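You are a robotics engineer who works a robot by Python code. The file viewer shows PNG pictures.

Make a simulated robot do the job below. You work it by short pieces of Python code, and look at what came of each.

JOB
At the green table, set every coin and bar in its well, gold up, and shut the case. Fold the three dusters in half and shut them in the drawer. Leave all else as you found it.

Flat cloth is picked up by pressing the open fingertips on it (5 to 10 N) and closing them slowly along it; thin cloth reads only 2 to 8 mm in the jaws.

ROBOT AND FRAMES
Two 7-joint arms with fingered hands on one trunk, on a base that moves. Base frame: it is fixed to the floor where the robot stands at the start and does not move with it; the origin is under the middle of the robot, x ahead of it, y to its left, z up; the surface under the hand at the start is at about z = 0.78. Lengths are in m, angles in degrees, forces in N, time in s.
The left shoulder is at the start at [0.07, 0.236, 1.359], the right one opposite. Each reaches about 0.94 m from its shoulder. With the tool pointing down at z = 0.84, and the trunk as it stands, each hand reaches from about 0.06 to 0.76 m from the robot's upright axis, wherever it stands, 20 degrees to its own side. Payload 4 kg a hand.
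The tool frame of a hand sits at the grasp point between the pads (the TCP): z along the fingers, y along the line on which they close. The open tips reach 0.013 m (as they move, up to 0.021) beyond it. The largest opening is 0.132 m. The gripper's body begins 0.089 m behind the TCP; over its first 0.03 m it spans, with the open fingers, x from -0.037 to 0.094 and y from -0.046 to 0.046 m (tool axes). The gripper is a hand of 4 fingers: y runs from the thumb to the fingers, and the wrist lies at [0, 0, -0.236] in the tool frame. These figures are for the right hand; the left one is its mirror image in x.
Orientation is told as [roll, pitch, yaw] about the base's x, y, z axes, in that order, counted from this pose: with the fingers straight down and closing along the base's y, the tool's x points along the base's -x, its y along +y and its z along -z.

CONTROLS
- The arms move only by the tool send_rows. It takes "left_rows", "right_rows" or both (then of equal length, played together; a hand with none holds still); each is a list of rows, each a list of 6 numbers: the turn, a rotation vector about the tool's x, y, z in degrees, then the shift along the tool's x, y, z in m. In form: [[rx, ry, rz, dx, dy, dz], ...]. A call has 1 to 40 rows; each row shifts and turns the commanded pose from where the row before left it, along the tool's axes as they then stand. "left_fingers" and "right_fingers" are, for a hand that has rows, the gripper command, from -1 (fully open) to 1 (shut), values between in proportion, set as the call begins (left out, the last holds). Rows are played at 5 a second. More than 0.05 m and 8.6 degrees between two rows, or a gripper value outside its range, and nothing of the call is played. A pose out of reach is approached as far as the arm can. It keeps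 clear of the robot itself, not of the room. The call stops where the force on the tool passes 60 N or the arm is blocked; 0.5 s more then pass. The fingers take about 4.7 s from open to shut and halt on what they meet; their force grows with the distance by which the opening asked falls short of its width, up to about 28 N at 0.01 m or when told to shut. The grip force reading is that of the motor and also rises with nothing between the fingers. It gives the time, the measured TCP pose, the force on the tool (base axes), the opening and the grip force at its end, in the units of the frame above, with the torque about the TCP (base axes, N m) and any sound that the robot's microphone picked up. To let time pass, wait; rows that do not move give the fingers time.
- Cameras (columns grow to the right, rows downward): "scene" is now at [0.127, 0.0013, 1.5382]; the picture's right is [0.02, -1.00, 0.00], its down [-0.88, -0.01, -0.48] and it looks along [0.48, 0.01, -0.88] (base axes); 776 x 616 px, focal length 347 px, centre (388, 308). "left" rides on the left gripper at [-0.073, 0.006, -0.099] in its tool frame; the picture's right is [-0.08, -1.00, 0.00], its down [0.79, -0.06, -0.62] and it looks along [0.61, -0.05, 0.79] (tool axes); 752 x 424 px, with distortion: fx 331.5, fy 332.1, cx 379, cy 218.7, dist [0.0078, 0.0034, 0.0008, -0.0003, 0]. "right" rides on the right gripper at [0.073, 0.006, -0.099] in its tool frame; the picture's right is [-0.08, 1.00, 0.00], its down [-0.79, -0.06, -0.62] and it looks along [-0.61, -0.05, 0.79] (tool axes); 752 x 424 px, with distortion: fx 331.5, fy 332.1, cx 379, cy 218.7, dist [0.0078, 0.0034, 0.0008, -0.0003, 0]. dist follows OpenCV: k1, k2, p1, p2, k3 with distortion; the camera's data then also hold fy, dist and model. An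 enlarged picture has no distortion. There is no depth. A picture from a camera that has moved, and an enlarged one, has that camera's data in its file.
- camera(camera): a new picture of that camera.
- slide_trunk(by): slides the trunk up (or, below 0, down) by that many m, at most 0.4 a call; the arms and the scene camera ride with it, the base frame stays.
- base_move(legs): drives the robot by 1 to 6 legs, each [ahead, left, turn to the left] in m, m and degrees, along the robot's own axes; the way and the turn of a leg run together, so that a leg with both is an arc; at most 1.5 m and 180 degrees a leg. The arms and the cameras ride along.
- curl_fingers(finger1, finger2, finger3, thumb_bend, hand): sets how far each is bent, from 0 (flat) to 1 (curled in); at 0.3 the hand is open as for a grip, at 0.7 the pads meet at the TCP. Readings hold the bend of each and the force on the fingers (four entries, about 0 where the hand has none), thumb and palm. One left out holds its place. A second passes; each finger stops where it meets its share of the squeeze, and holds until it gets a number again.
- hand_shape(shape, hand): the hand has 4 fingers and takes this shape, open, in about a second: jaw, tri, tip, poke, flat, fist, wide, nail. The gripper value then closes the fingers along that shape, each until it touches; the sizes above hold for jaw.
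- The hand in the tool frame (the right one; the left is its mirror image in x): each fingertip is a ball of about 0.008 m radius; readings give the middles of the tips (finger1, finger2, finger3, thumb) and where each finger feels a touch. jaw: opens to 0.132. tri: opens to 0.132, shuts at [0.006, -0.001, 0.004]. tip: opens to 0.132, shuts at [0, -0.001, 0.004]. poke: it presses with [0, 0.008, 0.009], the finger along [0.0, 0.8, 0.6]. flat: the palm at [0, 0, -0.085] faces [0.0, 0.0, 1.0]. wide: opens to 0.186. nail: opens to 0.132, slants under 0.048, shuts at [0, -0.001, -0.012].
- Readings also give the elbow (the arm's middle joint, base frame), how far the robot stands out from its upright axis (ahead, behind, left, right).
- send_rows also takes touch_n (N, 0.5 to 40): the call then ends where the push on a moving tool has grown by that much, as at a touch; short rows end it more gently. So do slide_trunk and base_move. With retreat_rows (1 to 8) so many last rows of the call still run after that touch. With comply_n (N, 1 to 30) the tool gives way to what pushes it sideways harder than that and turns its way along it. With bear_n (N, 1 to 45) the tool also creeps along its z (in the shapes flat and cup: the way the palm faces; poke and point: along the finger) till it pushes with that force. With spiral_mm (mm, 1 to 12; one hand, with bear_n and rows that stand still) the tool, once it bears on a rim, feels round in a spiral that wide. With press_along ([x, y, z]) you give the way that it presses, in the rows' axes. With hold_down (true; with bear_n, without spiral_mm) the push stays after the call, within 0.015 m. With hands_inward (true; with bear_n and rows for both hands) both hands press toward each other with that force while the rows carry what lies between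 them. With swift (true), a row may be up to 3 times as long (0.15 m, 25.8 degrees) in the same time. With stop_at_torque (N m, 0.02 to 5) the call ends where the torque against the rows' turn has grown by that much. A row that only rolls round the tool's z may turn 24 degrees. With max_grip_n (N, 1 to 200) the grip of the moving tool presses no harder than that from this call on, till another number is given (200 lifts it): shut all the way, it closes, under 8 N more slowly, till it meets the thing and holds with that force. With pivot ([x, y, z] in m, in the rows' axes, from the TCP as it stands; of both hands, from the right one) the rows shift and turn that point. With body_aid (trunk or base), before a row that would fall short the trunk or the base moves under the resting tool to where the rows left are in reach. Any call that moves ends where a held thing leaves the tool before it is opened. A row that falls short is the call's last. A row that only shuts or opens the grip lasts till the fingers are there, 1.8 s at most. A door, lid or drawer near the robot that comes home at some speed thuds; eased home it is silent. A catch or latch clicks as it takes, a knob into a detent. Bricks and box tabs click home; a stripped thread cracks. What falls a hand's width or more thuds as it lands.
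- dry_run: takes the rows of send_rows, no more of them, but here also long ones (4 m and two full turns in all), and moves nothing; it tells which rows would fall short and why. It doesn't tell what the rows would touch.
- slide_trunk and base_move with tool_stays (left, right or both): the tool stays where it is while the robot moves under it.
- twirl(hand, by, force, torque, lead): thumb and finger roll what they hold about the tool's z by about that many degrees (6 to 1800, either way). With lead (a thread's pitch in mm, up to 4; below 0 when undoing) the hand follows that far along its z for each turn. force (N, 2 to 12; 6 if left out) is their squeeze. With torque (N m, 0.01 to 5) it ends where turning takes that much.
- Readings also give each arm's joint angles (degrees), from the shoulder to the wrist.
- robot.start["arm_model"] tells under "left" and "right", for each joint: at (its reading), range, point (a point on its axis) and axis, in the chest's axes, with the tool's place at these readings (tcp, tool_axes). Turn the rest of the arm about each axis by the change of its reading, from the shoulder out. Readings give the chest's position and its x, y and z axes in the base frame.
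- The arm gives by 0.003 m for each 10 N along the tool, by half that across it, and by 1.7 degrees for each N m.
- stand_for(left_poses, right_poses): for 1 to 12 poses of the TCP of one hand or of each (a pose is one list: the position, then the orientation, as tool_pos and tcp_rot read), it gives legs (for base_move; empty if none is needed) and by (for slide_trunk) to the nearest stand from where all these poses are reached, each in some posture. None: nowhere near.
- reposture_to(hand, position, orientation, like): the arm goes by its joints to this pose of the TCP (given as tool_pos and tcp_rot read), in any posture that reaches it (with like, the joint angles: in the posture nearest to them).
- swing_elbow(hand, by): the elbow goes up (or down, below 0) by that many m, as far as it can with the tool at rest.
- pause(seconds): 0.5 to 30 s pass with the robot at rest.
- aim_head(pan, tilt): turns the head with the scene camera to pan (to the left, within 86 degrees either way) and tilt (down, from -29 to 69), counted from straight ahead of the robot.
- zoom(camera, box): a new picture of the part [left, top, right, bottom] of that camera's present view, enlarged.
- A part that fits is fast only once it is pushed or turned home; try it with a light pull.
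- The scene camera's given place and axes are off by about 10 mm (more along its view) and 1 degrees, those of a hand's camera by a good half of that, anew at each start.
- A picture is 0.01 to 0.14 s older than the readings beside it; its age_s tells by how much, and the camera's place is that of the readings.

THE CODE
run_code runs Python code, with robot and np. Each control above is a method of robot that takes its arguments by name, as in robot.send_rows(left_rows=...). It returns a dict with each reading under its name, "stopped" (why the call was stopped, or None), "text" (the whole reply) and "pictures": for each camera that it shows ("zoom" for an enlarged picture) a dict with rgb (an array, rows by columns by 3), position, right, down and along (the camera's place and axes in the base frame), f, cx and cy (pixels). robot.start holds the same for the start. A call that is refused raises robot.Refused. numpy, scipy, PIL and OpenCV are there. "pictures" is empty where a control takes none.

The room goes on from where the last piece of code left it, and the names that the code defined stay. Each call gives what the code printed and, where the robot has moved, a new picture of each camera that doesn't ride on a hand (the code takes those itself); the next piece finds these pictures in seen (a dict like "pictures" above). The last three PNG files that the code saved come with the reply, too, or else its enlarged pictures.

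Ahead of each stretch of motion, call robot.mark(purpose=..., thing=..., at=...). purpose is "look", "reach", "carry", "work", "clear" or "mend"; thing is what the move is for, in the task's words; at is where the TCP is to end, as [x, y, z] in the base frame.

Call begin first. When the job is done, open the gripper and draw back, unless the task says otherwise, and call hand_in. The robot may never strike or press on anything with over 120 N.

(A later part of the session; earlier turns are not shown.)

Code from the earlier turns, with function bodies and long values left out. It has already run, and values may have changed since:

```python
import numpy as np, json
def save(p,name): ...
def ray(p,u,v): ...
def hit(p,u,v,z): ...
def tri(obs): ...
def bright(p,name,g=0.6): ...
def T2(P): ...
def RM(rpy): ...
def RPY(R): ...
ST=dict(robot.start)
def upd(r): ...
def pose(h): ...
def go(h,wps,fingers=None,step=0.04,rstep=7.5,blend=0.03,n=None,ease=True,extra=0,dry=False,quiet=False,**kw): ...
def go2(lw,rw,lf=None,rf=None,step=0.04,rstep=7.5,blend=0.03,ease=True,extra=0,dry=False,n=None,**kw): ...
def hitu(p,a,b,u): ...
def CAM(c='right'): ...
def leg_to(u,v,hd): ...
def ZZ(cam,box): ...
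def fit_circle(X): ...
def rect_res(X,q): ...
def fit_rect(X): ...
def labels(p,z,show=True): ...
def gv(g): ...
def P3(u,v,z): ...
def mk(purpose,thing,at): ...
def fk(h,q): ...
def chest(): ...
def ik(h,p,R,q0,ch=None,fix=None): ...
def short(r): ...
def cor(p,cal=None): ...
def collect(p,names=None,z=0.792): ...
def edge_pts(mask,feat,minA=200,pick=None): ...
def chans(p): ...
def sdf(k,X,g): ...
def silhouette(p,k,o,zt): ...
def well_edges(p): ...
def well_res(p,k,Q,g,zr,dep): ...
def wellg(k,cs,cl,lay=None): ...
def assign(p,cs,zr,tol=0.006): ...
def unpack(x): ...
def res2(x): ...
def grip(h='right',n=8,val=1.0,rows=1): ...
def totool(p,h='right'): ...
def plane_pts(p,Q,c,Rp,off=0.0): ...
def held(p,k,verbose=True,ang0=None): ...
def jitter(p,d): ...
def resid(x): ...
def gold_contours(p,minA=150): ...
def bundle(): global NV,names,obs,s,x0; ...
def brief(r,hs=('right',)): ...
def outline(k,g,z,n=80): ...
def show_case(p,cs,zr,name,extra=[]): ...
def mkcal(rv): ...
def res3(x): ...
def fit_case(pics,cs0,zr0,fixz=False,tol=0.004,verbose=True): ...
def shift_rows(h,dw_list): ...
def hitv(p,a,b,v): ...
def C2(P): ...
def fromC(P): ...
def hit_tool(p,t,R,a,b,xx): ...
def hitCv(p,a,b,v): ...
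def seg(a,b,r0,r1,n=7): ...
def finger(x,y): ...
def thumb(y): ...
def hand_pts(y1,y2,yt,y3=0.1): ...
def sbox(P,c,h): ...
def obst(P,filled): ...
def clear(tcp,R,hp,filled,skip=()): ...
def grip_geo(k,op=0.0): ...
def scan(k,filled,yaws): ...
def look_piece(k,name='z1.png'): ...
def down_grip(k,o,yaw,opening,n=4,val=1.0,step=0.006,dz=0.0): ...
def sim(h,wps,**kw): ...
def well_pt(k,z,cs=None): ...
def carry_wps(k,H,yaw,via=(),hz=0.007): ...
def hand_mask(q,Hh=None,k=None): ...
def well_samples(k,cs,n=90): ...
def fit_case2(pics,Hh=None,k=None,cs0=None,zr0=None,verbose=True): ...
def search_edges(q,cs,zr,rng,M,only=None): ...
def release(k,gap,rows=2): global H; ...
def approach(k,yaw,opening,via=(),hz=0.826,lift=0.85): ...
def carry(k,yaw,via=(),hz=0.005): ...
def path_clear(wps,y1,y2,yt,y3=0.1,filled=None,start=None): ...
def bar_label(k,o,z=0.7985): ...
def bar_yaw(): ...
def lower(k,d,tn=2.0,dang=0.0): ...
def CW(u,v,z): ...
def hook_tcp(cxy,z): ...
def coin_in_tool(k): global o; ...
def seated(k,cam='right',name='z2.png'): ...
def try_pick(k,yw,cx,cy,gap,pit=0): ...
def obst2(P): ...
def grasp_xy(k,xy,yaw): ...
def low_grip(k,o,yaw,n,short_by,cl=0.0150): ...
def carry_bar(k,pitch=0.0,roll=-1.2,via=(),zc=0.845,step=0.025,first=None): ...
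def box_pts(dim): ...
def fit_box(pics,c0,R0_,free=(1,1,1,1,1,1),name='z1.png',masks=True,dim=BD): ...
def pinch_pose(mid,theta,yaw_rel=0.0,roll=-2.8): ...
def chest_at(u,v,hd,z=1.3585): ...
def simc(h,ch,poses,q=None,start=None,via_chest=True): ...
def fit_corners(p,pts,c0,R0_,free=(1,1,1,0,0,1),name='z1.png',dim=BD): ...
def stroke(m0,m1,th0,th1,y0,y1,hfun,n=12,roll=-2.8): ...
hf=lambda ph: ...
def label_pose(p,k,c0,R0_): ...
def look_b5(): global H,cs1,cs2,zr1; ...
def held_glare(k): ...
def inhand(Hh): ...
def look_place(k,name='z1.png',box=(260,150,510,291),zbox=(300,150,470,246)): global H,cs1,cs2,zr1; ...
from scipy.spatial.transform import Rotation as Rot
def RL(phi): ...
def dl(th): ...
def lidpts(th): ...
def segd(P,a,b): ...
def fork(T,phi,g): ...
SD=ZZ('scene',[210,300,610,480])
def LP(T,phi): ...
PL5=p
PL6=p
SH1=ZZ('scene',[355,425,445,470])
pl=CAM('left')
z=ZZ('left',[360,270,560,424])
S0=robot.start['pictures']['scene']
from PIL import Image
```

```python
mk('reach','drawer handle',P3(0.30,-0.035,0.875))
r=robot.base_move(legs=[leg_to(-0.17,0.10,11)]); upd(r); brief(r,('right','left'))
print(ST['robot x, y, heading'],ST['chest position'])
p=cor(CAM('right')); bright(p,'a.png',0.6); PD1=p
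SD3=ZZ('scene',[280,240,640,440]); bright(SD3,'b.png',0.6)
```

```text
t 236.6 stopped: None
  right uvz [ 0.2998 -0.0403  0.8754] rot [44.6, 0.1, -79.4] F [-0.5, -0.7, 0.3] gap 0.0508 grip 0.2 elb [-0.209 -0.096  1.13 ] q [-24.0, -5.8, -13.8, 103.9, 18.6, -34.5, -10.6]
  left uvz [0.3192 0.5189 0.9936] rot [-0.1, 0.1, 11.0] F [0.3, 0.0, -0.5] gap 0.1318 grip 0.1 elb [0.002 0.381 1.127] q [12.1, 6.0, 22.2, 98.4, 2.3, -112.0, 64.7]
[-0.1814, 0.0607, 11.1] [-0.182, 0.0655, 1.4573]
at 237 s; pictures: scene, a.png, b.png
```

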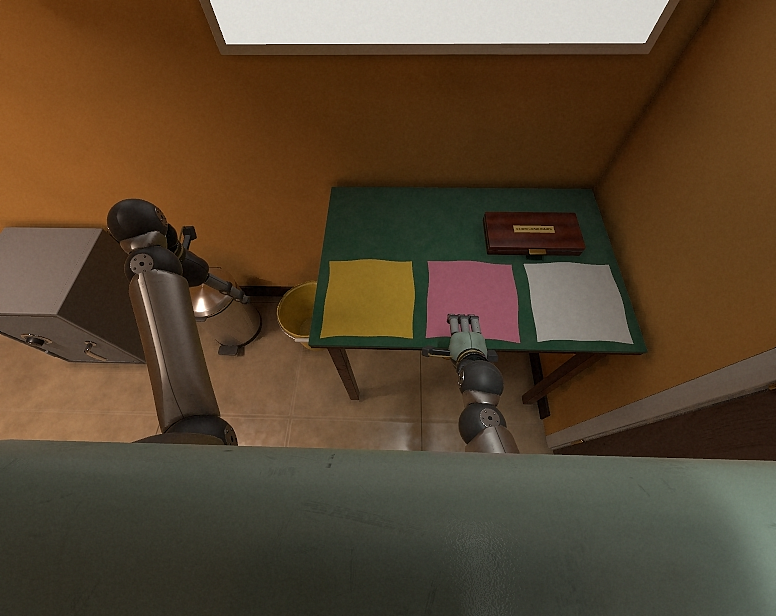

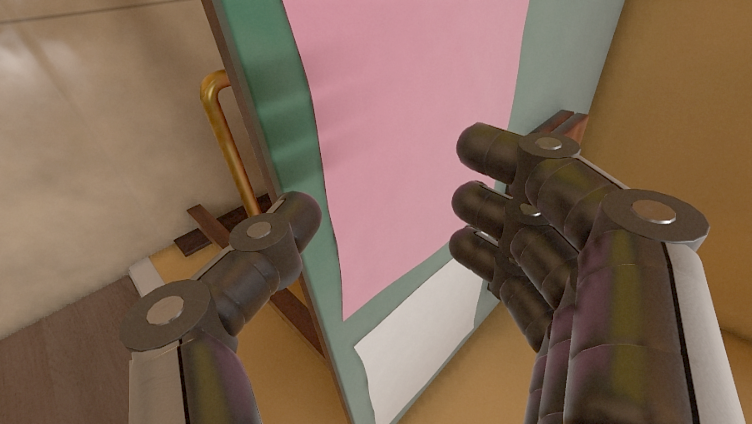

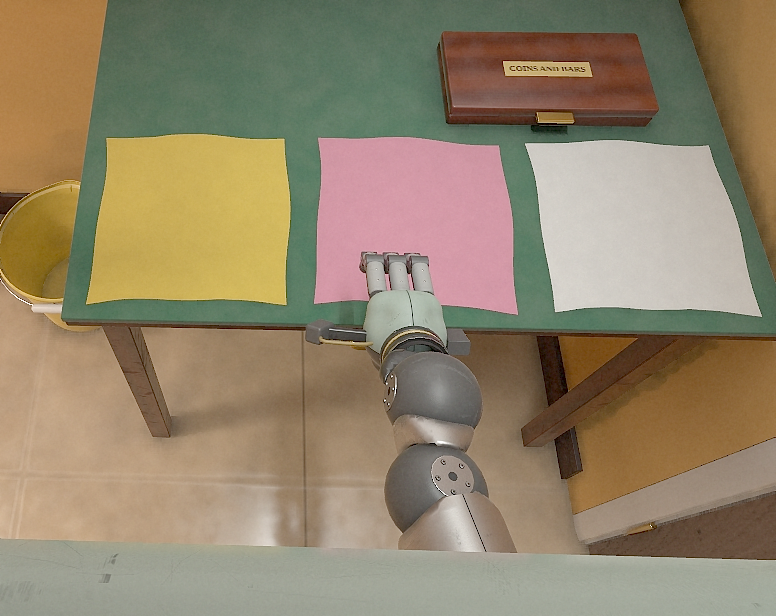

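```python
from scipy.optimize import least_squares
ZD=0.786
anch={'pFR':[hit(PL6,298,126,ZD),hit(PL5,204,3,ZD)],'wFL':[hit(PL6,318,180,ZD),hit(PL5,257,122,ZD)],'wFR':[hit(PL6,362,376,ZD),hit(PL5,346,417,ZD)],'pNR':[hit(PD1,343,320,ZD)],'wNL':[hit(PD1,354,346,ZD)]}
for k,v in anch.items(): print(k,[np.round(T2(x),4) for x in v])
obsS=[(SD,{'yFL':(73,200),'yFR':(252,203),'yNR':(233,394),'pFL':(286,202),'pFR':(467,212),'pNR':(468,408),'pNL':(261,392),'wFL':(494,210),'wNL':(506,405),'wNR':(717,413)}),
(SD3,{'yFL':(107,138),'yFR':(285,139),'yNR':(287,305),'yNL':(86,304),'pFL':(318,138),'pFR':(499,146),'pNR':(517,315),'pNL':(314,303),'wFL':(525,143),'wFR':(709,145),'wNL':(555,311),'wNR':(761,316)}),
(S0,{'pFL':(349,296),'pFR':(447,285),'pNR':(469,380),'pNL':(357,395),'yNR':(342,399),'wFL':(459,280),'wNL':(488,374)})]
def scor(p,x=None):
    x=SCAL if x is None else x
    q=dict(p); B=np.array([p['right'],p['down'],p['along']],float).T
    # correction in the unzoomed camera's axes is close enough only for the turn of the whole head: use head axes
    Hx=p.get('head',B)
    Rw=Hx@Rot.from_rotvec(x[:3]).as_matrix()@Hx.T
    for k in ('right','down','along'): q[k]=Rw@np.array(p[k],float)
    q['position']=np.array(p['position'],float)+Hx@x[3:6]
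    return q
for p in (SD,SD3,S0): print(np.round(p['along'],3),np.round(p['right'],3),p['f'],p['cx'],p['cy'])
names=sorted({k for _,o in obsS for k in o})
def res(x):
    out=[]; pts={k:[] for k in names}
    for p,o in obsS:
        q=scor(p,x)
        for k,(a,b) in o.items(): pts[k].append(hit(q,a,b,ZD)[:2])
    for k in names:
        m=np.mean(pts[k],0)
        for t in pts[k]: out+=list((t-m)/0.002)
        if k in anch: out+=list((m-np.mean(anch[k],0)[:2])/0.002)
    out+=list(x[:3]/np.radians(1.0))+list(x[3:]/0.01)
    res.pts=pts
    return np.array(out)
sol=least_squares(res,np.zeros(6)); SCAL=sol.x; print(np.round(np.degrees(SCAL[:3]),2),np.round(SCAL[3:],4),np.sqrt(np.mean(sol.fun**2)))
res(SCAL); COR={k:T2(np.append(np.mean(v,0),ZD)) for k,v in res.pts.items()}
for k in names: print(k,np.round(COR[k],4))
X=tri([(scor(S0),385,408),(scor(SH1),150,314),(PD1,208,84)]); print(np.round(T2(X[0]),4),X[1:])
X=tri([(scor(S0),444,398),(scor(SH1),625,327)]); print(np.round(T2(X[0]),4),X[1:])
z=cor(ZZ('right',[170,40,330,240])); bright(z,'a.png',0.6)
```

```text
pFR [array([ 0.5705, -0.2266,  0.786 ]), array([ 0.5712, -0.227 ,  0.786 ])]
wFL [array([ 0.5754, -0.2641,  0.786 ]), array([ 0.5756, -0.2635,  0.786 ])]
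wFR [array([ 0.5761, -0.5178,  0.786 ]), array([ 0.5754, -0.5184,  0.786 ])]
pNR [array([ 0.3185, -0.2145,  0.786 ])]
wNL [array([ 0.3234, -0.2633,  0.786 ])]
[ 0.468  0.103 -0.878] [ 0.216 -0.976  0.001] 673.9 345.3 148.9
[ 0.47   0.1   -0.877] [ 0.21  -0.978  0.001] 748.8 232.8 239.0
[ 0.479  0.008 -0.878] [ 0.016 -1.     0.   ] 347.4 388.0 308.0
[-0.47 -1.02 -0.06] [-0.0096 -0.0018 -0.0051] 0.3881674437153039
pFL [0.5788 0.0217 0.786 ]
pFR [ 0.5695 -0.2282  0.786 ]
pNL [0.3278 0.0328 0.786 ]
pNR [ 0.318  -0.2159  0.786 ]
wFL [ 0.5758 -0.2641  0.786 ]
wFR [ 0.5771 -0.5161  0.786 ]
wNL [ 0.3238 -0.2619  0.786 ]
wNR [ 0.3229 -0.5099  0.786 ]
yFL [0.5733 0.318  0.786 ]
yFR [0.5761 0.068  0.786 ]
yNL [0.32   0.3156 0.786 ]
yNR [0.3244 0.0662 0.786 ]
[ 0.31   -0.0255  0.6882] ([0.0017, 0.0037, 0.0025],)
[ 0.3078 -0.1686  0.6962] ([0.0, 0.0],)
at 237 s; pictures: a.png
```

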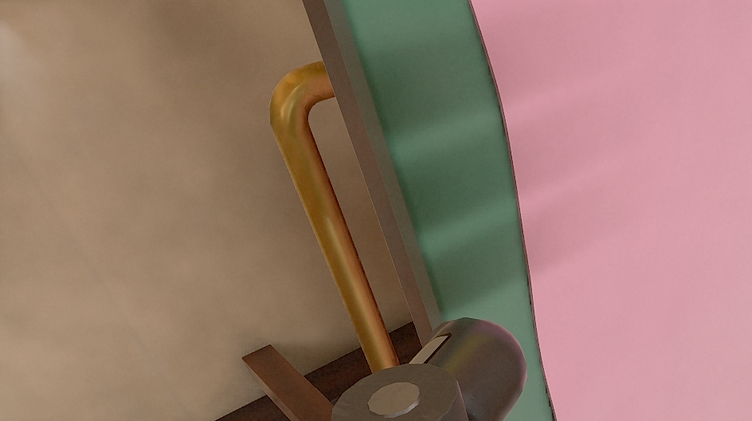

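```python
def RT(phi,yaw=11.0): return Rot.from_euler('z',yaw,degrees=True).as_matrix()@Rot.from_euler('y',-phi,degrees=True).as_matrix()@RM([0,0,-90])
w=[(P3(0.245,-0.075,0.86),RT(65)),(P3(0.225,-0.097,0.815),RT(86))]
print(short(go('right',w,dry=True))); print(sim('right',w))
ch=chest_at(-0.166,0.094,11.1,1.335)
poses=[(P3(u,-0.097,0.69),RT(ph)) for u,ph in [(0.225,86),(0.32,86),(0.25,80),(0.18,70),(0.10,60),(0.03,50),(0.0,50)]]
q0=sim('right',w)[0]
print(simc('right',ch,poses,q=q0,start=poses[0],via_chest=False))
```

```text
every row is in reach
(array([-24.,  -1.,  -9.,  63.,  12.,  46.,   5.]), array([-0.211, -0.129,  1.128]), 'min v', np.float64(-0.135))
   q [-24.  -1.  -9.  62.  12.  47.   5.] elb [-0.207 -0.131  1.005] minv -0.131 j6min 47.0 j2min -1.0 err 0.0
   q [-12.  -2.  -8.  54.  11.  43.   5.] elb [-0.135 -0.128  0.989] minv -0.131 j6min 43.0 j2min -2.0 err 0.0
   q [-24.  -0. -10.  69.  12.  35.   4.] elb [-0.21  -0.136  1.006] minv -0.136 j6min 35.0 j2min -1.0 err 0.0
   q [-37.   2. -11.  83.  12.  23.   3.] elb [-0.277 -0.145  1.038] minv -0.145 j6min 23.0 j2min 0.0 err 0.0
   q [-48.   3. -11.  93.  12.  15.   2.] elb [-0.332 -0.152  1.08 ] minv -0.152 j6min 15.0 j2min 2.0 err 0.0
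   q [-57.   3. -12. 101.  13.   7.   1.] elb [-0.369 -0.156  1.12 ] minv -0.156 j6min 7.0 j2min 3.0 err 0.0
   q [-60.   4. -12. 100.  13.  10.   2.] elb [-0.38  -0.157  1.134] minv -0.157 j6min 8.0 j2min 3.0 err 0.0
[-59.9099   3.5676 -12.1501  99.5613  12.9161  10.3905   1.621 ]
at 237 s; pictures: scene
```

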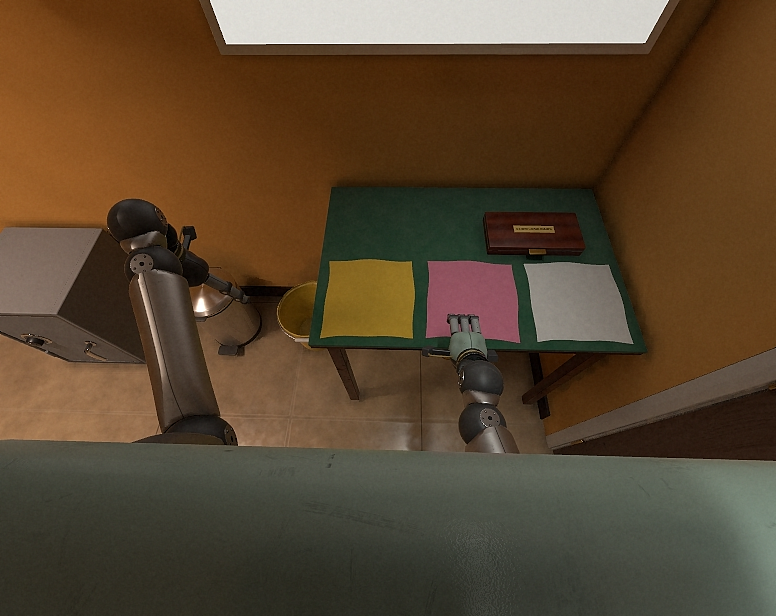

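```python
mk('reach','drawer handle',P3(0.225,-0.097,0.695))
r=go('right',w,step=0.035)
r=robot.slide_trunk(by=-0.12); upd(r); brief(r,('right','left'))
p=cor(CAM('right')); bright(p,'a.png',0.6); PD2=p
```

```text
t 238.4 stopped: None
  right uvz [ 0.2254 -0.0975  0.8148] rot [85.8, 0.0, -79.0] F [-0.5, -0.5, 0.4] gap 0.0508 grip 0.1 elb [-0.212 -0.131  1.128] q [-24.3, -0.5, -8.9, 63.5, 12.1, 46.4, 5.4]
t 240.4 stopped: None
  right uvz [ 0.225  -0.0975  0.6948] rot [85.8, 0.0, -79.0] F [-0.4, -0.4, 0.0] gap 0.0508 grip 0.0 elb [-0.212 -0.131  1.009] q [-24.3, -0.5, -8.9, 63.4, 12.1, 46.3, 5.3]
  left uvz [0.3198 0.518  0.8748] rot [-0.1, 0.2, 11.0] F [0.2, -0.1, -0.4] gap 0.1318 grip 0.1 elb [0.003 0.38  1.008] q [12.2, 6.0, 22.2, 98.3, 2.1, -112.0, 64.9]
at 240 s; pictures: scene, a.png
```

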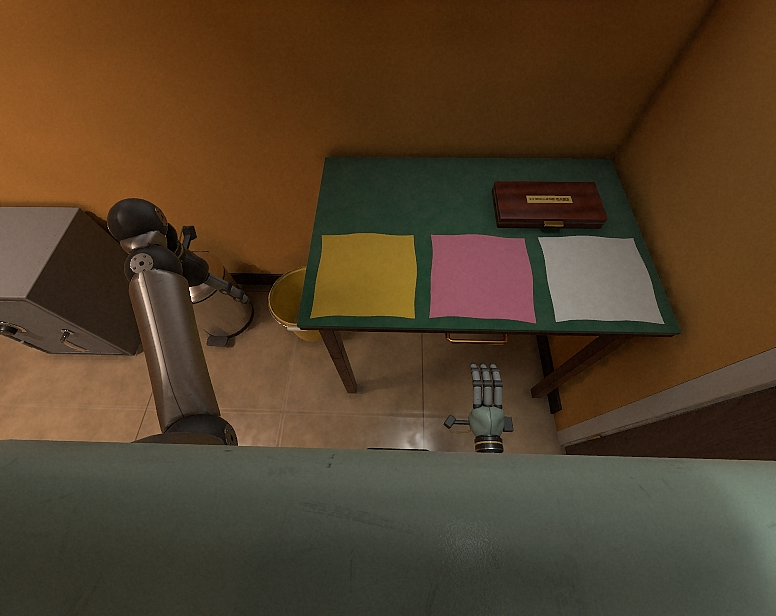

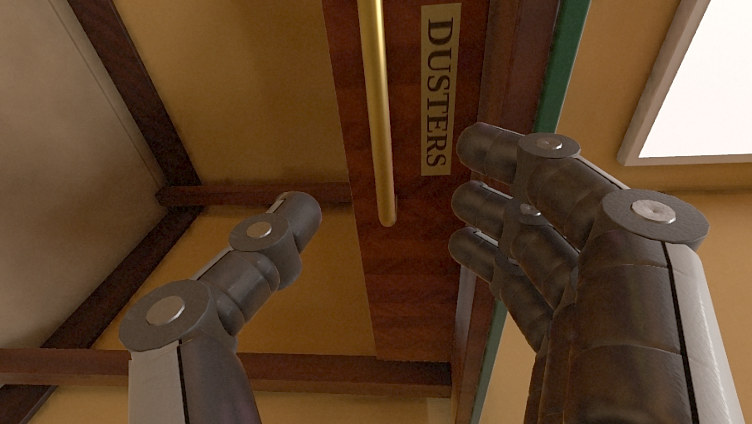

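```python
SD4=scor(ZZ('scene',[290,200,690,360])); bright(SD4,'b.png',0.7)
z=cor(ZZ('right',[310,130,510,400])); bright(z,'a.png',0.5)
def plane(p,a,b):
    r1=ray(p,*a); r2=ray(p,*b)
    d1=r1[1] if isinstance(r1,tuple) else r1; d2=r2[1] if isinstance(r2,tuple) else r2
    n=np.cross(d1,d2); n/=np.linalg.norm(n); return n,n@np.array(p['position'])
n1,c1=plane(PD1,(211,102),(250,205)); n2,c2=plane(PD2,(370,0),(387,210))
d=np.cross(n1,n2); d/=np.linalg.norm(d); print('dir',T2(d))
for v in (-0.05,-0.097,-0.15):
    ev=P3(0,1,0); X=np.linalg.solve(np.array([n1,n2,ev]),[c1,c2,v]); print(np.round(T2(X),4))
for u in (0.34,0.35,0.36):
    print(u,[np.round(hitu(PD2,a,b,u),4) for a,b in [(377,359),(451,361),(322,0),(490,0),(421,175),(449,175),(389,200)]])
```

```text
dir [-0.0193 -0.9998  0.0096]
[ 0.3103 -0.05    0.6853]
[ 0.3094 -0.097   0.6858]
[ 0.3083 -0.15    0.6863]
0.34 [array([ 0.34  , -0.412 ,  0.6573]), array([ 0.34  , -0.4099,  0.7477]), array([ 0.34  , -0.0367,  0.6558]), array([ 0.34  , -0.0426,  0.7454]), array([ 0.34  , -0.1483,  0.7101]), array([ 0.34  , -0.1488,  0.7304]), array([ 0.34  , -0.1704,  0.6852])]
0.35 [array([ 0.35  , -0.4304,  0.655 ]), array([ 0.35  , -0.4283,  0.7497]), array([ 0.35  , -0.0375,  0.6535]), array([ 0.35  , -0.0436,  0.7473]), array([ 0.35  , -0.1543,  0.7103]), array([ 0.35  , -0.1548,  0.7316]), array([ 0.35  , -0.1775,  0.6843])]
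0.36 [array([ 0.36  , -0.4489,  0.6528]), array([ 0.36  , -0.4466,  0.7517]), array([ 0.36  , -0.0383,  0.6511]), array([ 0.36  , -0.0447,  0.7492]), array([ 0.36  , -0.1604,  0.7105]), array([ 0.36  , -0.1609,  0.7328]), array([ 0.36  , -0.1846,  0.6833])]
at 240 s; pictures: b.png, a.png
```

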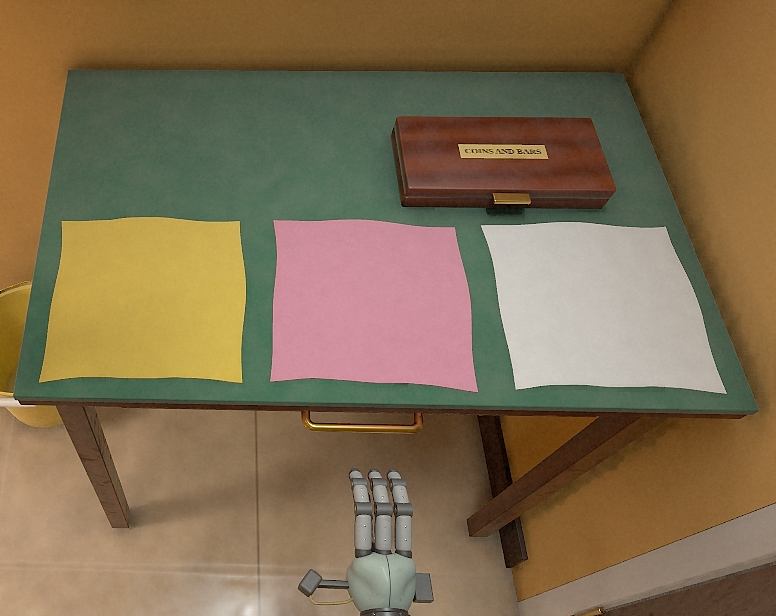

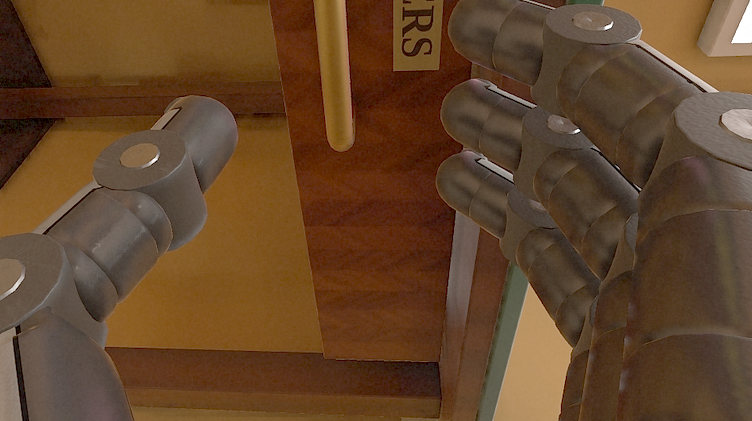

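```python
BAR=np.array([0.3094,-0.097,0.686])
tgt=P3(BAR[0]+0.007,BAR[1],BAR[2]+0.0005)
mk('reach','drawer handle',tgt)
r=go('right',[(P3(0.275,-0.097,0.687),RT(89)),(tgt,RT(89))],fingers=gv(0.036),step=0.022,blend=0.015)
p=cor(CAM('right')); bright(p,'a.png',0.6); print(ST['right_finger forces'])
if r['stopped'] is None and max(ST['right_finger forces'])<1:
    r=grip('right',15,1.0); print(ST['right_finger forces'],ST['right_finger_gap'],r.get('right_touch'))
    p=cor(CAM('right')); bright(p,'b.png',0.6)
```

```text
t 242.0 stopped: None
  right uvz [ 0.3177 -0.0972  0.6862] rot [89.1, -0.1, -79.0] F [-0.3, -0.4, 0.0] gap 0.0355 grip 0.0 elb [-0.117 -0.122  0.99 ] q [-8.4, -2.0, -7.0, 46.7, 10.8, 50.4, 5.4]
[0.0, 0.0, 0.0, 0.1, 0.0, 0.1]
t 244.1 stopped: None
  right uvz [ 0.3201 -0.0974  0.6856] rot [88.9, -0.1, -79.0] F [5.4, 0.8, 0.3] gap 0.0013 grip 15.0 elb [-0.116 -0.122  0.99 ] q [-8.2, -2.0, -7.0, 46.5, 10.8, 50.3, 5.4]
  ff [2.7, 3.5, 2.7, 0.0, 11.2, 0.0] [[0.0227, 0.0049, 0.0043], [0.0008, 0.0061, 0.0051], [-0.022, 0.0062, 0.0039], [-0.0001, -0.0092, 0.0034]]
[2.7, 3.5, 2.7, 0.0, 11.2, 0.0] 0.0013 [[0.0225, 0.0036, -0.003], [-0.0002, 0.0028, -0.0013], [-0.0237, 0.0043, -0.0025], [0.0002, -0.0052, -0.0032]]
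at 244 s; pictures: scene, a.png, b.png
```

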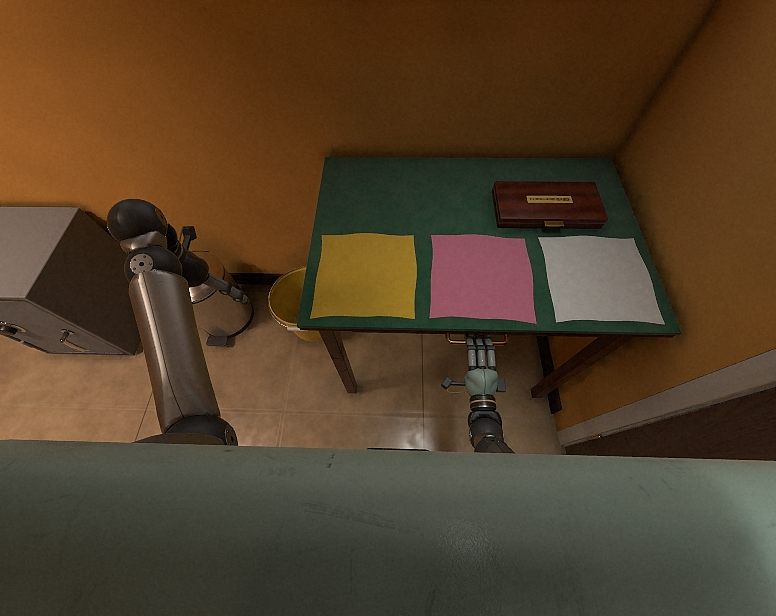

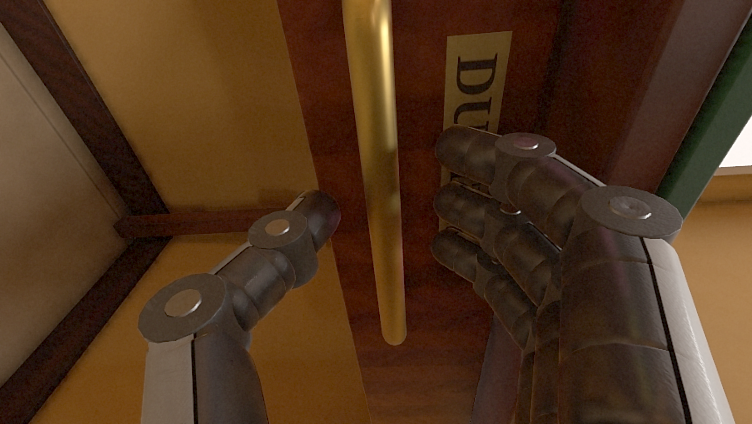

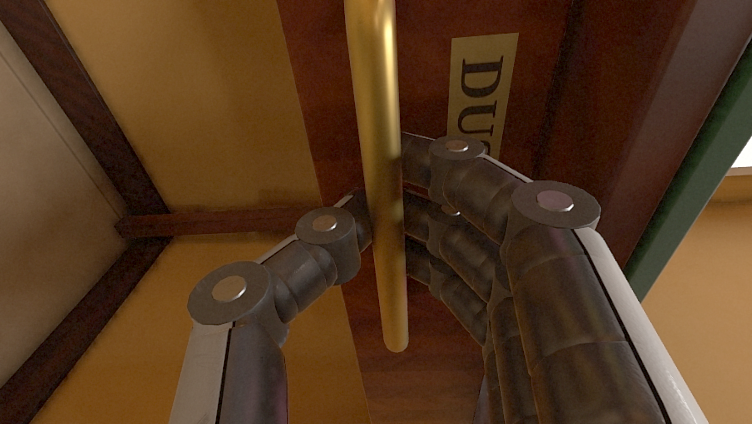

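```python
P,R=pose('right'); c=T2(P)
mk('work','drawer',P3(c[0]-0.16,c[1],c[2]))
r=go('right',[(P3(c[0]-0.02,c[1],c[2]),R)],n=4,ease=False,touch_n=20); print(r.get('heard'))
if r['stopped'] is None and ST['right_force'][0]<18:
    r=go('right',[(P3(c[0]-0.16,c[1],c[2]),R)],step=0.018,comply_n=6); print(r.get('heard'),ST['right_finger forces'])
p=cor(CAM('right')); bright(p,'a.png',0.6); PD3=p
```

```text
t 245.5 stopped: None
  right uvz [ 0.2989 -0.0974  0.6854] rot [88.9, -0.1, -79.0] F [5.2, 0.3, 0.0] gap 0.0005 grip 14.7 elb [-0.133 -0.123  0.991] q [-11.1, -1.9, -7.2, 48.9, 11.0, 50.9, 5.4]
None
t 247.7 stopped: None
  right uvz [ 0.1612 -0.0979  0.685 ] rot [88.9, -0.1, -79.0] F [4.8, 1.2, 0.1] gap 0.0 grip 14.7 elb [-0.226 -0.125  1.014] q [-27.0, -1.6, -7.5, 56.7, 12.1, 58.9, 5.6]
None [3.0, 0.0, 2.5, 0.0, 11.4, 0.0]
at 248 s; pictures: scene, a.png
```

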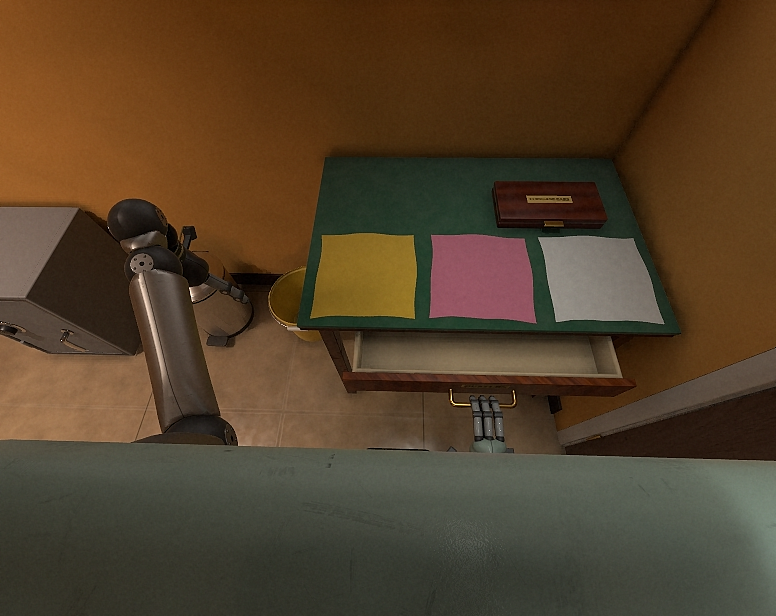

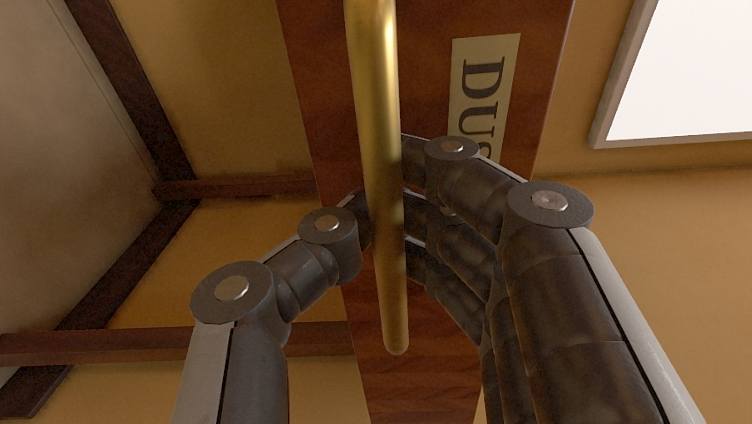

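```python
SD5=scor(ZZ('scene',[330,310,650,420])); bright(SD5,'b.png',0.7)
s=scor(ZZ('scene',[560,320,650,400])); bright(s,'a.png',0.7)
s2=scor(ZZ('scene',[330,320,420,400])); bright(s2,'c.png',0.7)
```

```text
at 248 s; pictures: b.png, a.png, c.png
```

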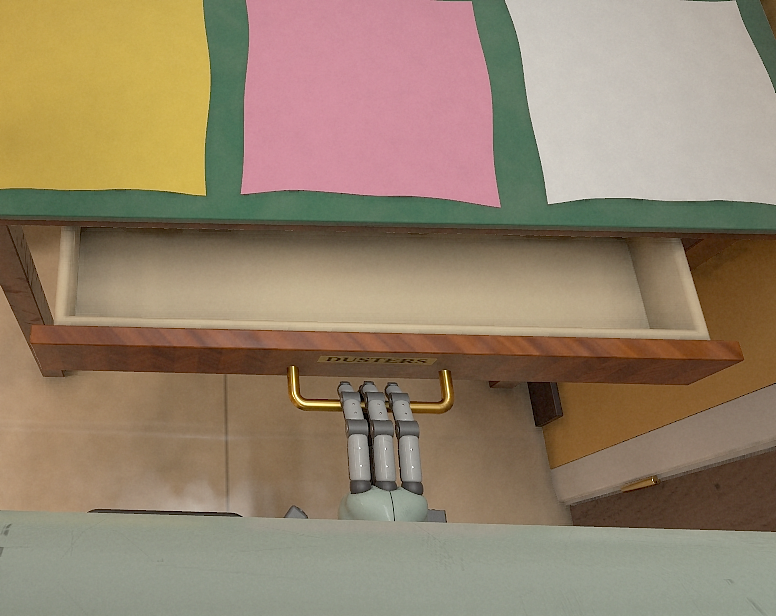

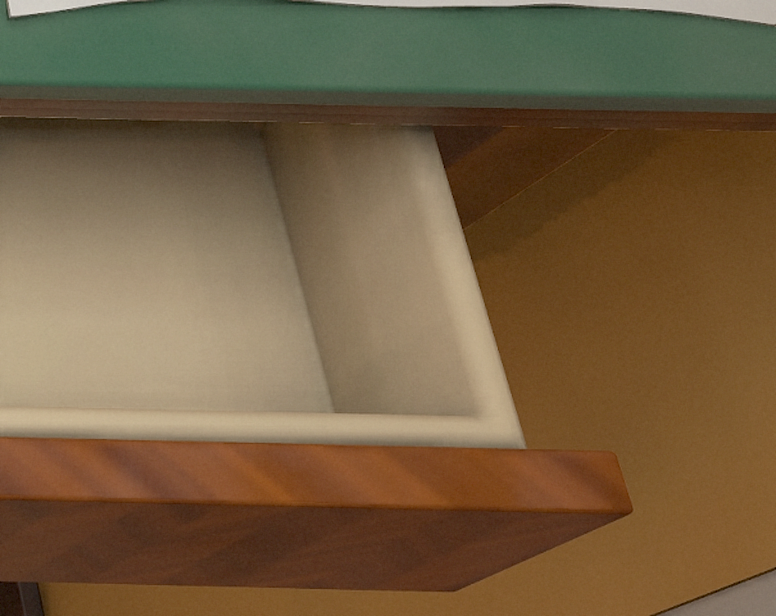

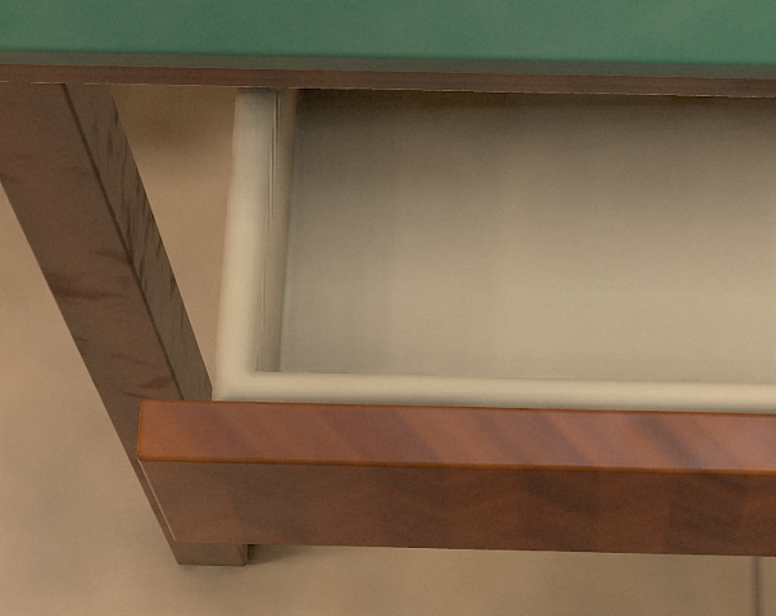

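```python
for z_ in (0.748,):
    print('front top',[np.round(T2(hit(s,a,b,z_)),4) for a,b in [(630,510),(612,453)]],[np.round(T2(hit(s2,a,b,z_)),4) for a,b in [(139,460),(142,402)]])
for z_ in (0.735,0.74,0.745):
    print(z_,'inner top corner',np.round(T2(hit(s,476,417,z_)),4),np.round(T2(hit(s2,256,371,z_)),4),'outer',np.round(T2(hit(s,524,447,z_)),4),np.round(T2(hit(s2,214,398,z_)),4))
for z_ in (0.66,0.67,0.68):
    print(z_,'floor edge',np.round(T2(hit(s,334,411,z_)),4),np.round(T2(hit(s,263,125,z_)),4),np.round(T2(hit(s2,280,371,z_)),4))
print('bar',np.round(T2(hit(SD5,320,405,0.686)),4),np.round(T2(hit(SD5,430,407,0.686)),4))
print('table edge',np.round(T2(hit(SD5,380,222,0.784)),4))
P,R=pose('right'); c=T2(P)
for u,ph in [(0.02,89),(-0.02,89),(0.0,70),(-0.03,60)]:
    print(u,ph,short(go('right',[(P3(u,c[1],c[2]),RT(ph))],dry=True)),sim('right',[(P3(u,c[1],c[2]),RT(ph))]))
```

```text
front top [array([ 0.1856, -0.4283,  0.748 ]), array([ 0.2026, -0.4282,  0.748 ])] [array([0.1843, 0.2304, 0.748 ]), array([0.202 , 0.2311, 0.748 ])]
0.735 inner top corner [ 0.2168 -0.4002  0.735 ] [0.2168 0.1991 0.735 ] outer [ 0.2079 -0.4118  0.735 ] [0.2079 0.2113 0.735 ]
0.74 inner top corner [ 0.2152 -0.3969  0.74  ] [0.2151 0.1985 0.74  ] outer [ 0.2063 -0.4085  0.74  ] [0.2063 0.2106 0.74  ]
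0.745 inner top corner [ 0.2135 -0.3937  0.745 ] [0.2135 0.1979 0.745 ] outer [ 0.2047 -0.4052  0.745 ] [0.2047 0.21   0.745 ]
0.66 floor edge [ 0.2425 -0.4029  0.66  ] [ 0.345  -0.4045  0.66  ] [0.2417 0.1996 0.66  ]
0.67 floor edge [ 0.2392 -0.397   0.67  ] [ 0.3405 -0.3986  0.67  ] [0.2384 0.1986 0.67  ]
0.68 floor edge [ 0.2359 -0.3911  0.68  ] [ 0.336  -0.3926  0.68  ] [0.2351 0.1975 0.68  ]
bar [ 0.1484 -0.0485  0.686 ] [ 0.1492 -0.1552  0.686 ]
table edge [ 0.301  -0.0997  0.784 ]
0.02 89 every row is in reach (array([-37.,  -3.,  -6.,  52.,  13.,  73.,   6.]), array([-0.28 , -0.12 ,  1.041]), 'min v', np.float64(-0.125))
-0.02 89 every row is in reach (array([-38.,  -3.,  -5.,  48.,  12.,  79.,   7.]), array([-0.287, -0.117,  1.046]), 'min v', np.float64(-0.125))
0.0 70 every row is in reach (array([-52.,   1., -10.,  78.,  13.,  43.,   5.]), array([-0.351, -0.14 ,  1.098]), 'min v', np.float64(-0.14))
-0.03 60 every row is in reach (array([-58.,   2., -11.,  87.,  13.,  31.,   4.]), array([-0.377, -0.147,  1.129]), 'min v', np.float64(-0.147))
at 248 s; pictures: scene
```

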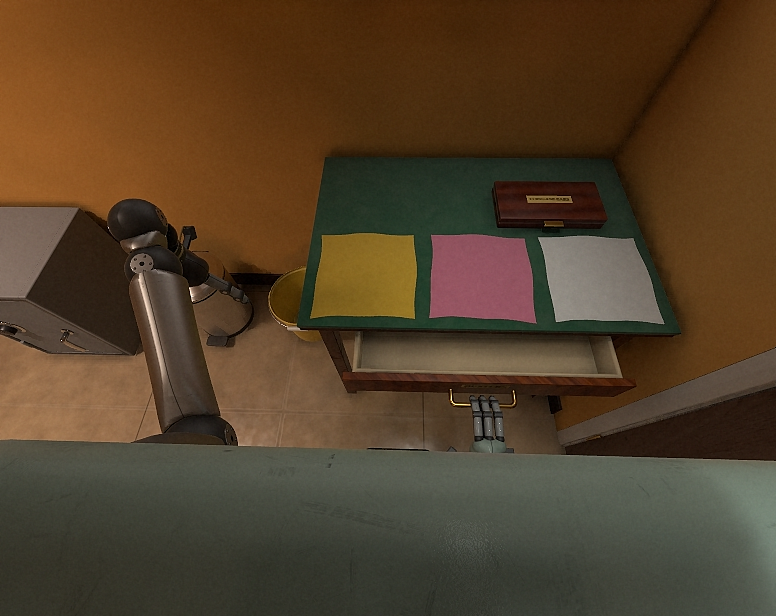

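```python
mk('work','drawer',P3(0.0,c[1],c[2]))
r=go('right',[(P3(0.0,c[1]-0.0005,c[2]),R)],n=10,ease=False,touch_n=9); print(r.get('heard'),ST['right_finger forces'])
```

```text
t 254.6 stopped: None
  right uvz [ 0.0001 -0.0981  0.684 ] rot [88.9, -0.1, -79.0] F [5.5, 0.6, -0.8] gap 0.0 grip 14.6 elb [-0.283 -0.119  1.044] q [-37.5, -2.9, -5.4, 49.8, 12.1, 76.4, 6.1]
None [2.6, 0.0, 2.4, 0.0, 14.2, 0.0]
at 255 s; pictures: scene
```

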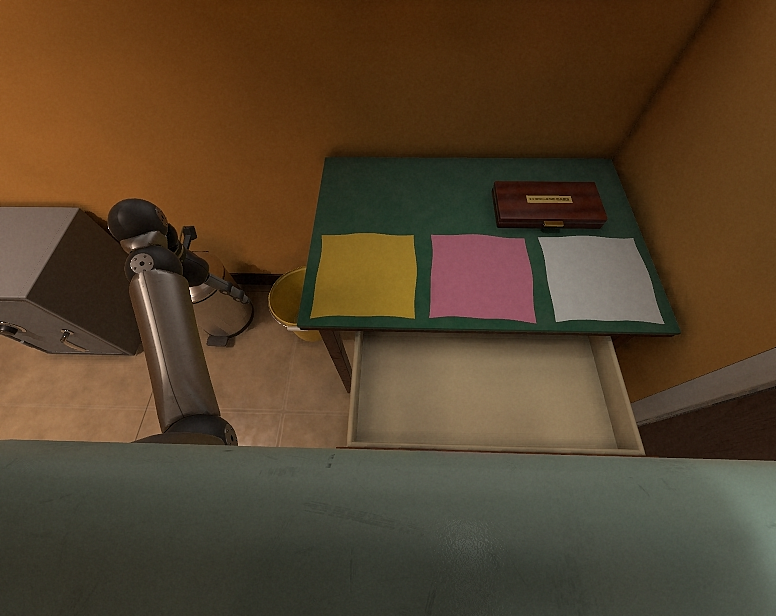

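```python
import cv2
def outline(p,seed,z=ZD,tol=38):
    im=cv2.GaussianBlur(p['rgb'],(3,3),0); lab=cv2.cvtColor(im,cv2.COLOR_RGB2LAB).astype(float)
    c=lab[seed[1],seed[0]]; d=np.linalg.norm((lab-c)*[0.5,1,1],axis=2)
    n,l=cv2.connectedComponents((d<tol).astype(np.uint8)); m=(l==l[seed[1],seed[0]]).astype(np.uint8)
    cs,_=cv2.findContours(m,cv2.RETR_EXTERNAL,cv2.CHAIN_APPROX_NONE); c=max(cs,key=len)[:,0,:]
    return np.array([T2(hit(p,a,b,z)) for a,b in c])[:,:2]
OL={k:outline(SD4,sd,tol=t) for k,sd,t in [('y',(150,300),30),('p',(370,300),25),('w',(600,300),25)]}
MID={}
for k,o in OL.items():
    cs=[o[np.argmax(o@np.array(d))] for d in [(1,1),(1,-1),(-1,-1),(-1,1)]]
    mL=(cs[0]+cs[3])/2; mR=(cs[1]+cs[2])/2
    eL=o[(abs(o[:,0]-mL[0])<0.03)&(o[:,1]>mL[1]-0.05)][:,1]; eR=o[(abs(o[:,0]-mR[0])<0.03)&(o[:,1]<mR[1]+0.05)][:,1]
    MID[k]=(np.array([mL[0],eL.mean()]),np.array([mR[0],eR.mean()]))
    print(k,np.round(cs,4).tolist(),'mid',np.round(MID[k],4).tolist(),np.round([eL.min(),eL.max(),eR.min(),eR.max()],4))
    for vv in (mL[1]-0.022,(mL[1]+mR[1])/2,mR[1]+0.022):
        e=o[abs(o[:,1]-vv)<0.004][:,0]; print('   at v',round(vv,3),np.round([e.min(),e.max(),(e.min()+e.max())/2],4))
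def pinch_pts(k,half=0.103):
    a,b=MID[k]; m=(a+b)/2; d=(a-b)/np.linalg.norm(a-b); yaw=11+np.degrees(np.arctan2(-d[0],d[1]))
    return m+half*d,m-half*d,yaw
print([pinch_pts(k) for k in 'ypw'])
print(np.round(pose('left')[1],2))
```

```text
y [[0.5725, 0.3174], [0.5766, 0.0708], [0.3253, 0.0682], [0.3213, 0.3158]] mid [[0.4469, 0.3143], [0.451, 0.0626]] [0.3125 0.3156 0.0619 0.065 ]
   at v 0.295 [0.3245 0.573  0.4487]
   at v 0.193 [0.3294 0.5818 0.4556]
   at v 0.092 [0.3275 0.5745 0.451 ]
p [[0.5793, 0.0192], [0.5692, -0.2268], [0.3207, -0.2158], [0.3289, 0.0316]] mid [[0.4541, 0.0244], [0.445, -0.2271]] [ 0.0207  0.0264 -0.2295 -0.2239]
   at v 0.003 [0.3308 0.5778 0.4543]
   at v -0.098 [0.3289 0.5813 0.4551]
   at v -0.199 [0.3205 0.5706 0.4455]
w [[0.5752, -0.2647], [0.5759, -0.5146], [0.3245, -0.5101], [0.3231, -0.2627]] mid [[0.4491, -0.2654], [0.4502, -0.5179]] [-0.2675 -0.2637 -0.5191 -0.5154]
   at v -0.286 [0.3276 0.5756 0.4516]
   at v -0.388 [0.3298 0.5826 0.4562]
   at v -0.49 [0.3255 0.5738 0.4496]
[(array([0.4473, 0.2914]), array([0.4506, 0.0855]), np.float64(11.925142307716865)), (array([0.4533, 0.0016]), array([ 0.4458, -0.2043]), np.float64(8.931924679345396)), (array([ 0.4492, -0.2886]), array([ 0.4501, -0.4946]), np.float64(11.243201106281518))]
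[[-0.98 -0.19 -0.  ]
 [-0.19  0.98 -0.  ]
 [ 0.   -0.   -1.  ]]
at 255 s; pictures: none, as the robot has not moved
```

```python
L_,R_,yw=pinch_pts('y')
rw=[(P3(-0.04,-0.098,0.685),RT(89)),(P3(-0.04,-0.09,0.80),RT(84)),(P3(0.03,-0.06,0.875),RT(60)),(P3(0.25,0.02,0.89),RT(20)),(P3(R_[0],R_[1],0.83),RT(0,yw))]
lw=[(P3(0.42,0.36,0.875),RM([0,0,-55])),(P3(L_[0],L_[1],0.83),RT(0,yw))]
print(short(go('right',rw,dry=True)),sim('right',rw))
print(short(go('left',lw,dry=True)),sim('left',lw))
print(short(go2(lw,rw,dry=True)))
lw2=lw+[(P3(L_[0],L_[1],0.797),RT(0,yw)),(P3(L_[0]-0.03,L_[1],0.94),RT(0,yw))]
rw2=rw+[(P3(R_[0],R_[1],0.797),RT(0,yw)),(P3(R_[0]-0.03,R_[1],0.94),RT(0,yw))]
print(sim('left',lw2),sim('right',rw2))
for (bu,bv) in [(-0.166,0.094),(-0.25,0.06),(-0.30,0.06)]:
    ch=chest_at(bu,bv,11,1.337); print(bu,bv)
    for h,s_,w2 in (('left',1,lw2),('right',-1,rw2)):
        poses=[(P3(u,0.06+s_*0.103,z),RT(0)) for u,z in [(0.30,0.94),(0.16,0.92),(0.08,0.80),(0.21,0.69)]]
        simc(h,ch,poses,q=sim(h,w2)[0],start=poses[0],via_chest=False)
```

```text
right hand would fall short: row 9, 12, 13, 14, 15, 16, 17, 18, 19, 20 (row 9: the arm would meet the robot's body; short by 0.029 m and 5.0 degrees; another posture of the arm reaches the last pose; with body_aid the robot looks for a place from which the row (array([ 58., -31.,  32.,  24.,  74., -45., -62.]), array([0.173, 0.03 , 1.197]), 'min v', np.float64(-0.157))
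every row is in reach (array([ 29.,  -3.,   2.,  69., -26., -98.,  25.]), array([0.095, 0.318, 1.049]), 'min v', np.float64(0.318))
right hand would fall short: row 9, 12, 13, 14, 15, 16, 17, 18, 19, 20 (row 9: the arm would meet the robot's body; short by 0.029 m and 5.0 degrees; another posture of the arm reaches the last pose; with body_aid the robot looks for a place from which the row
(array([  28.,  -10.,    9.,   89.,  -27., -118.,   22.]), array([0.088, 0.28 , 1.049]), 'min v', np.float64(0.28)) (array([ 57., -39.,  26.,  48., 103., -45., -91.]), array([0.148, 0.072, 1.209]), 'min v', np.float64(-0.157))
-0.166 0.094
   q [  10.  -18.   -8.  109.  -29. -125.   36.] elb [-0.01   0.22   1.018] minv 0.22 j6min -125.0 j2min -18.0 err 0.0
   q [ -14.  -14.  -17.  130.  -32. -124.   41.] elb [-0.148  0.235  1.006] minv 0.219 j6min -125.0 j2min -18.0 err 0.0
   q [ -25.    4.  -24.  123.  -38. -101.   61.] elb [-0.218  0.339  1.011] minv 0.24 j6min -123.0 j2min -13.0 err 0.0
   q [ -2.   5. -25.  89. -36. -84.  61.] elb [-0.08   0.345  0.989] minv 0.337 j6min -100.0 j2min 3.0 err 0.0
   q [  35.  -41.   22.  100.  122.  -33. -134.] elb [0.085 0.077 1.135] minv 0.077 j6min -33.0 j2min -41.0 err 0.0
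   q [   9.  -51.   10.  130.  118.  -27. -144.] elb [-0.029  0.126  1.124] minv 0.081 j6min -32.0 j2min -51.0 err 0.0
   q [ -22.  -45.    0.  124.   95.  -49. -117.] elb [-0.159  0.103  1.097] minv 0.103 j6min -49.0 j2min -51.0 err 0.0
   q [ -1. -34.  12.  87.  73. -56. -84.] elb [-0.068  0.045  1.044] minv 0.045 j6min -56.0 j2min -44.0 err 0.0
-0.25 0.06
   q [  22.  -15.   -1.   94.  -27. -120.   30.] elb [-0.023  0.207  1.039] minv 0.207 j6min -120.0 j2min -15.0 err 0.0
   q [  -1.  -16.   -7.  119.  -30. -124.   32.] elb [-0.155  0.196  1.004] minv 0.196 j6min -124.0 j2min -16.0 err 0.0
   q [ -17.   -4.  -12.  117.  -35. -103.   44.] elb [-0.252  0.264  0.998] minv 0.199 j6min -123.0 j2min -16.0 err 0.0
   q [  7.   2. -17.  78. -30. -83.  47.] elb [-0.108  0.295  0.996] minv 0.266 j6min -102.0 j2min -4.0 err 0.0
   q [  47.  -37.   25.   73.  115.  -42. -116.] elb [0.05  0.022 1.166] minv 0.022 j6min -42.0 j2min -37.0 err 0.0
   q [  22.  -48.   13.  109.  118.  -31. -131.] elb [-0.063  0.076  1.126] minv 0.026 j6min -41.0 j2min -48.0 err 0.0
   q [  -6.  -45.    4.  110.   97.  -46. -112.] elb [-0.175  0.068  1.088] minv 0.068 j6min -46.0 j2min -48.0 err 0.0
   q [ 15. -33.  17.  68.  70. -52. -75.] elb [-0.075  0.006  1.059] minv 0.006 j6min -53.0 j2min -44.0 err 0.0
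-0.3 0.06
   q [  30.  -13.   -1.   82.  -25. -115.   30.] elb [-0.031  0.218  1.062] minv 0.218 j6min -115.0 j2min -13.0 err 0.0
   q [   7.  -16.   -5.  111.  -29. -122.   31.] elb [-0.158  0.2    1.01 ] minv 0.2 j6min -122.0 j2min -16.0 err 0.0
   q [  -9.   -6.  -10.  110.  -32. -104.   41.] elb [-0.255  0.255  0.992] minv 0.202 j6min -121.0 j2min -15.0 err 0.0
   q [ 15.  -0. -17.  67. -27. -81.  43.] elb [-0.111  0.286  1.01 ] minv 0.257 j6min -103.0 j2min -5.0 err 0.0
   q [  56.  -32.   28.   55.  108.  -46. -105.] elb [ 0.036 -0.002  1.192] minv -0.002 j6min -46.0 j2min -32.0 err 0.0
   q [  30.  -44.   17.   97.  118.  -35. -126.] elb [-0.073  0.057  1.13 ] minv 0.003 j6min -45.0 j2min -44.0 err 0.0
   q [   5.  -43.   10.  101.   99.  -46. -111.] elb [-0.178  0.058  1.084] minv 0.058 j6min -46.0 j2min -44.0 err 0.0
   q [ 25. -30.  22.  56.  66. -50. -70.] elb [-0.074 -0.01   1.073] minv -0.01 j6min -52.0 j2min -42.0 err 0.0
at 255 s; pictures: scene
```

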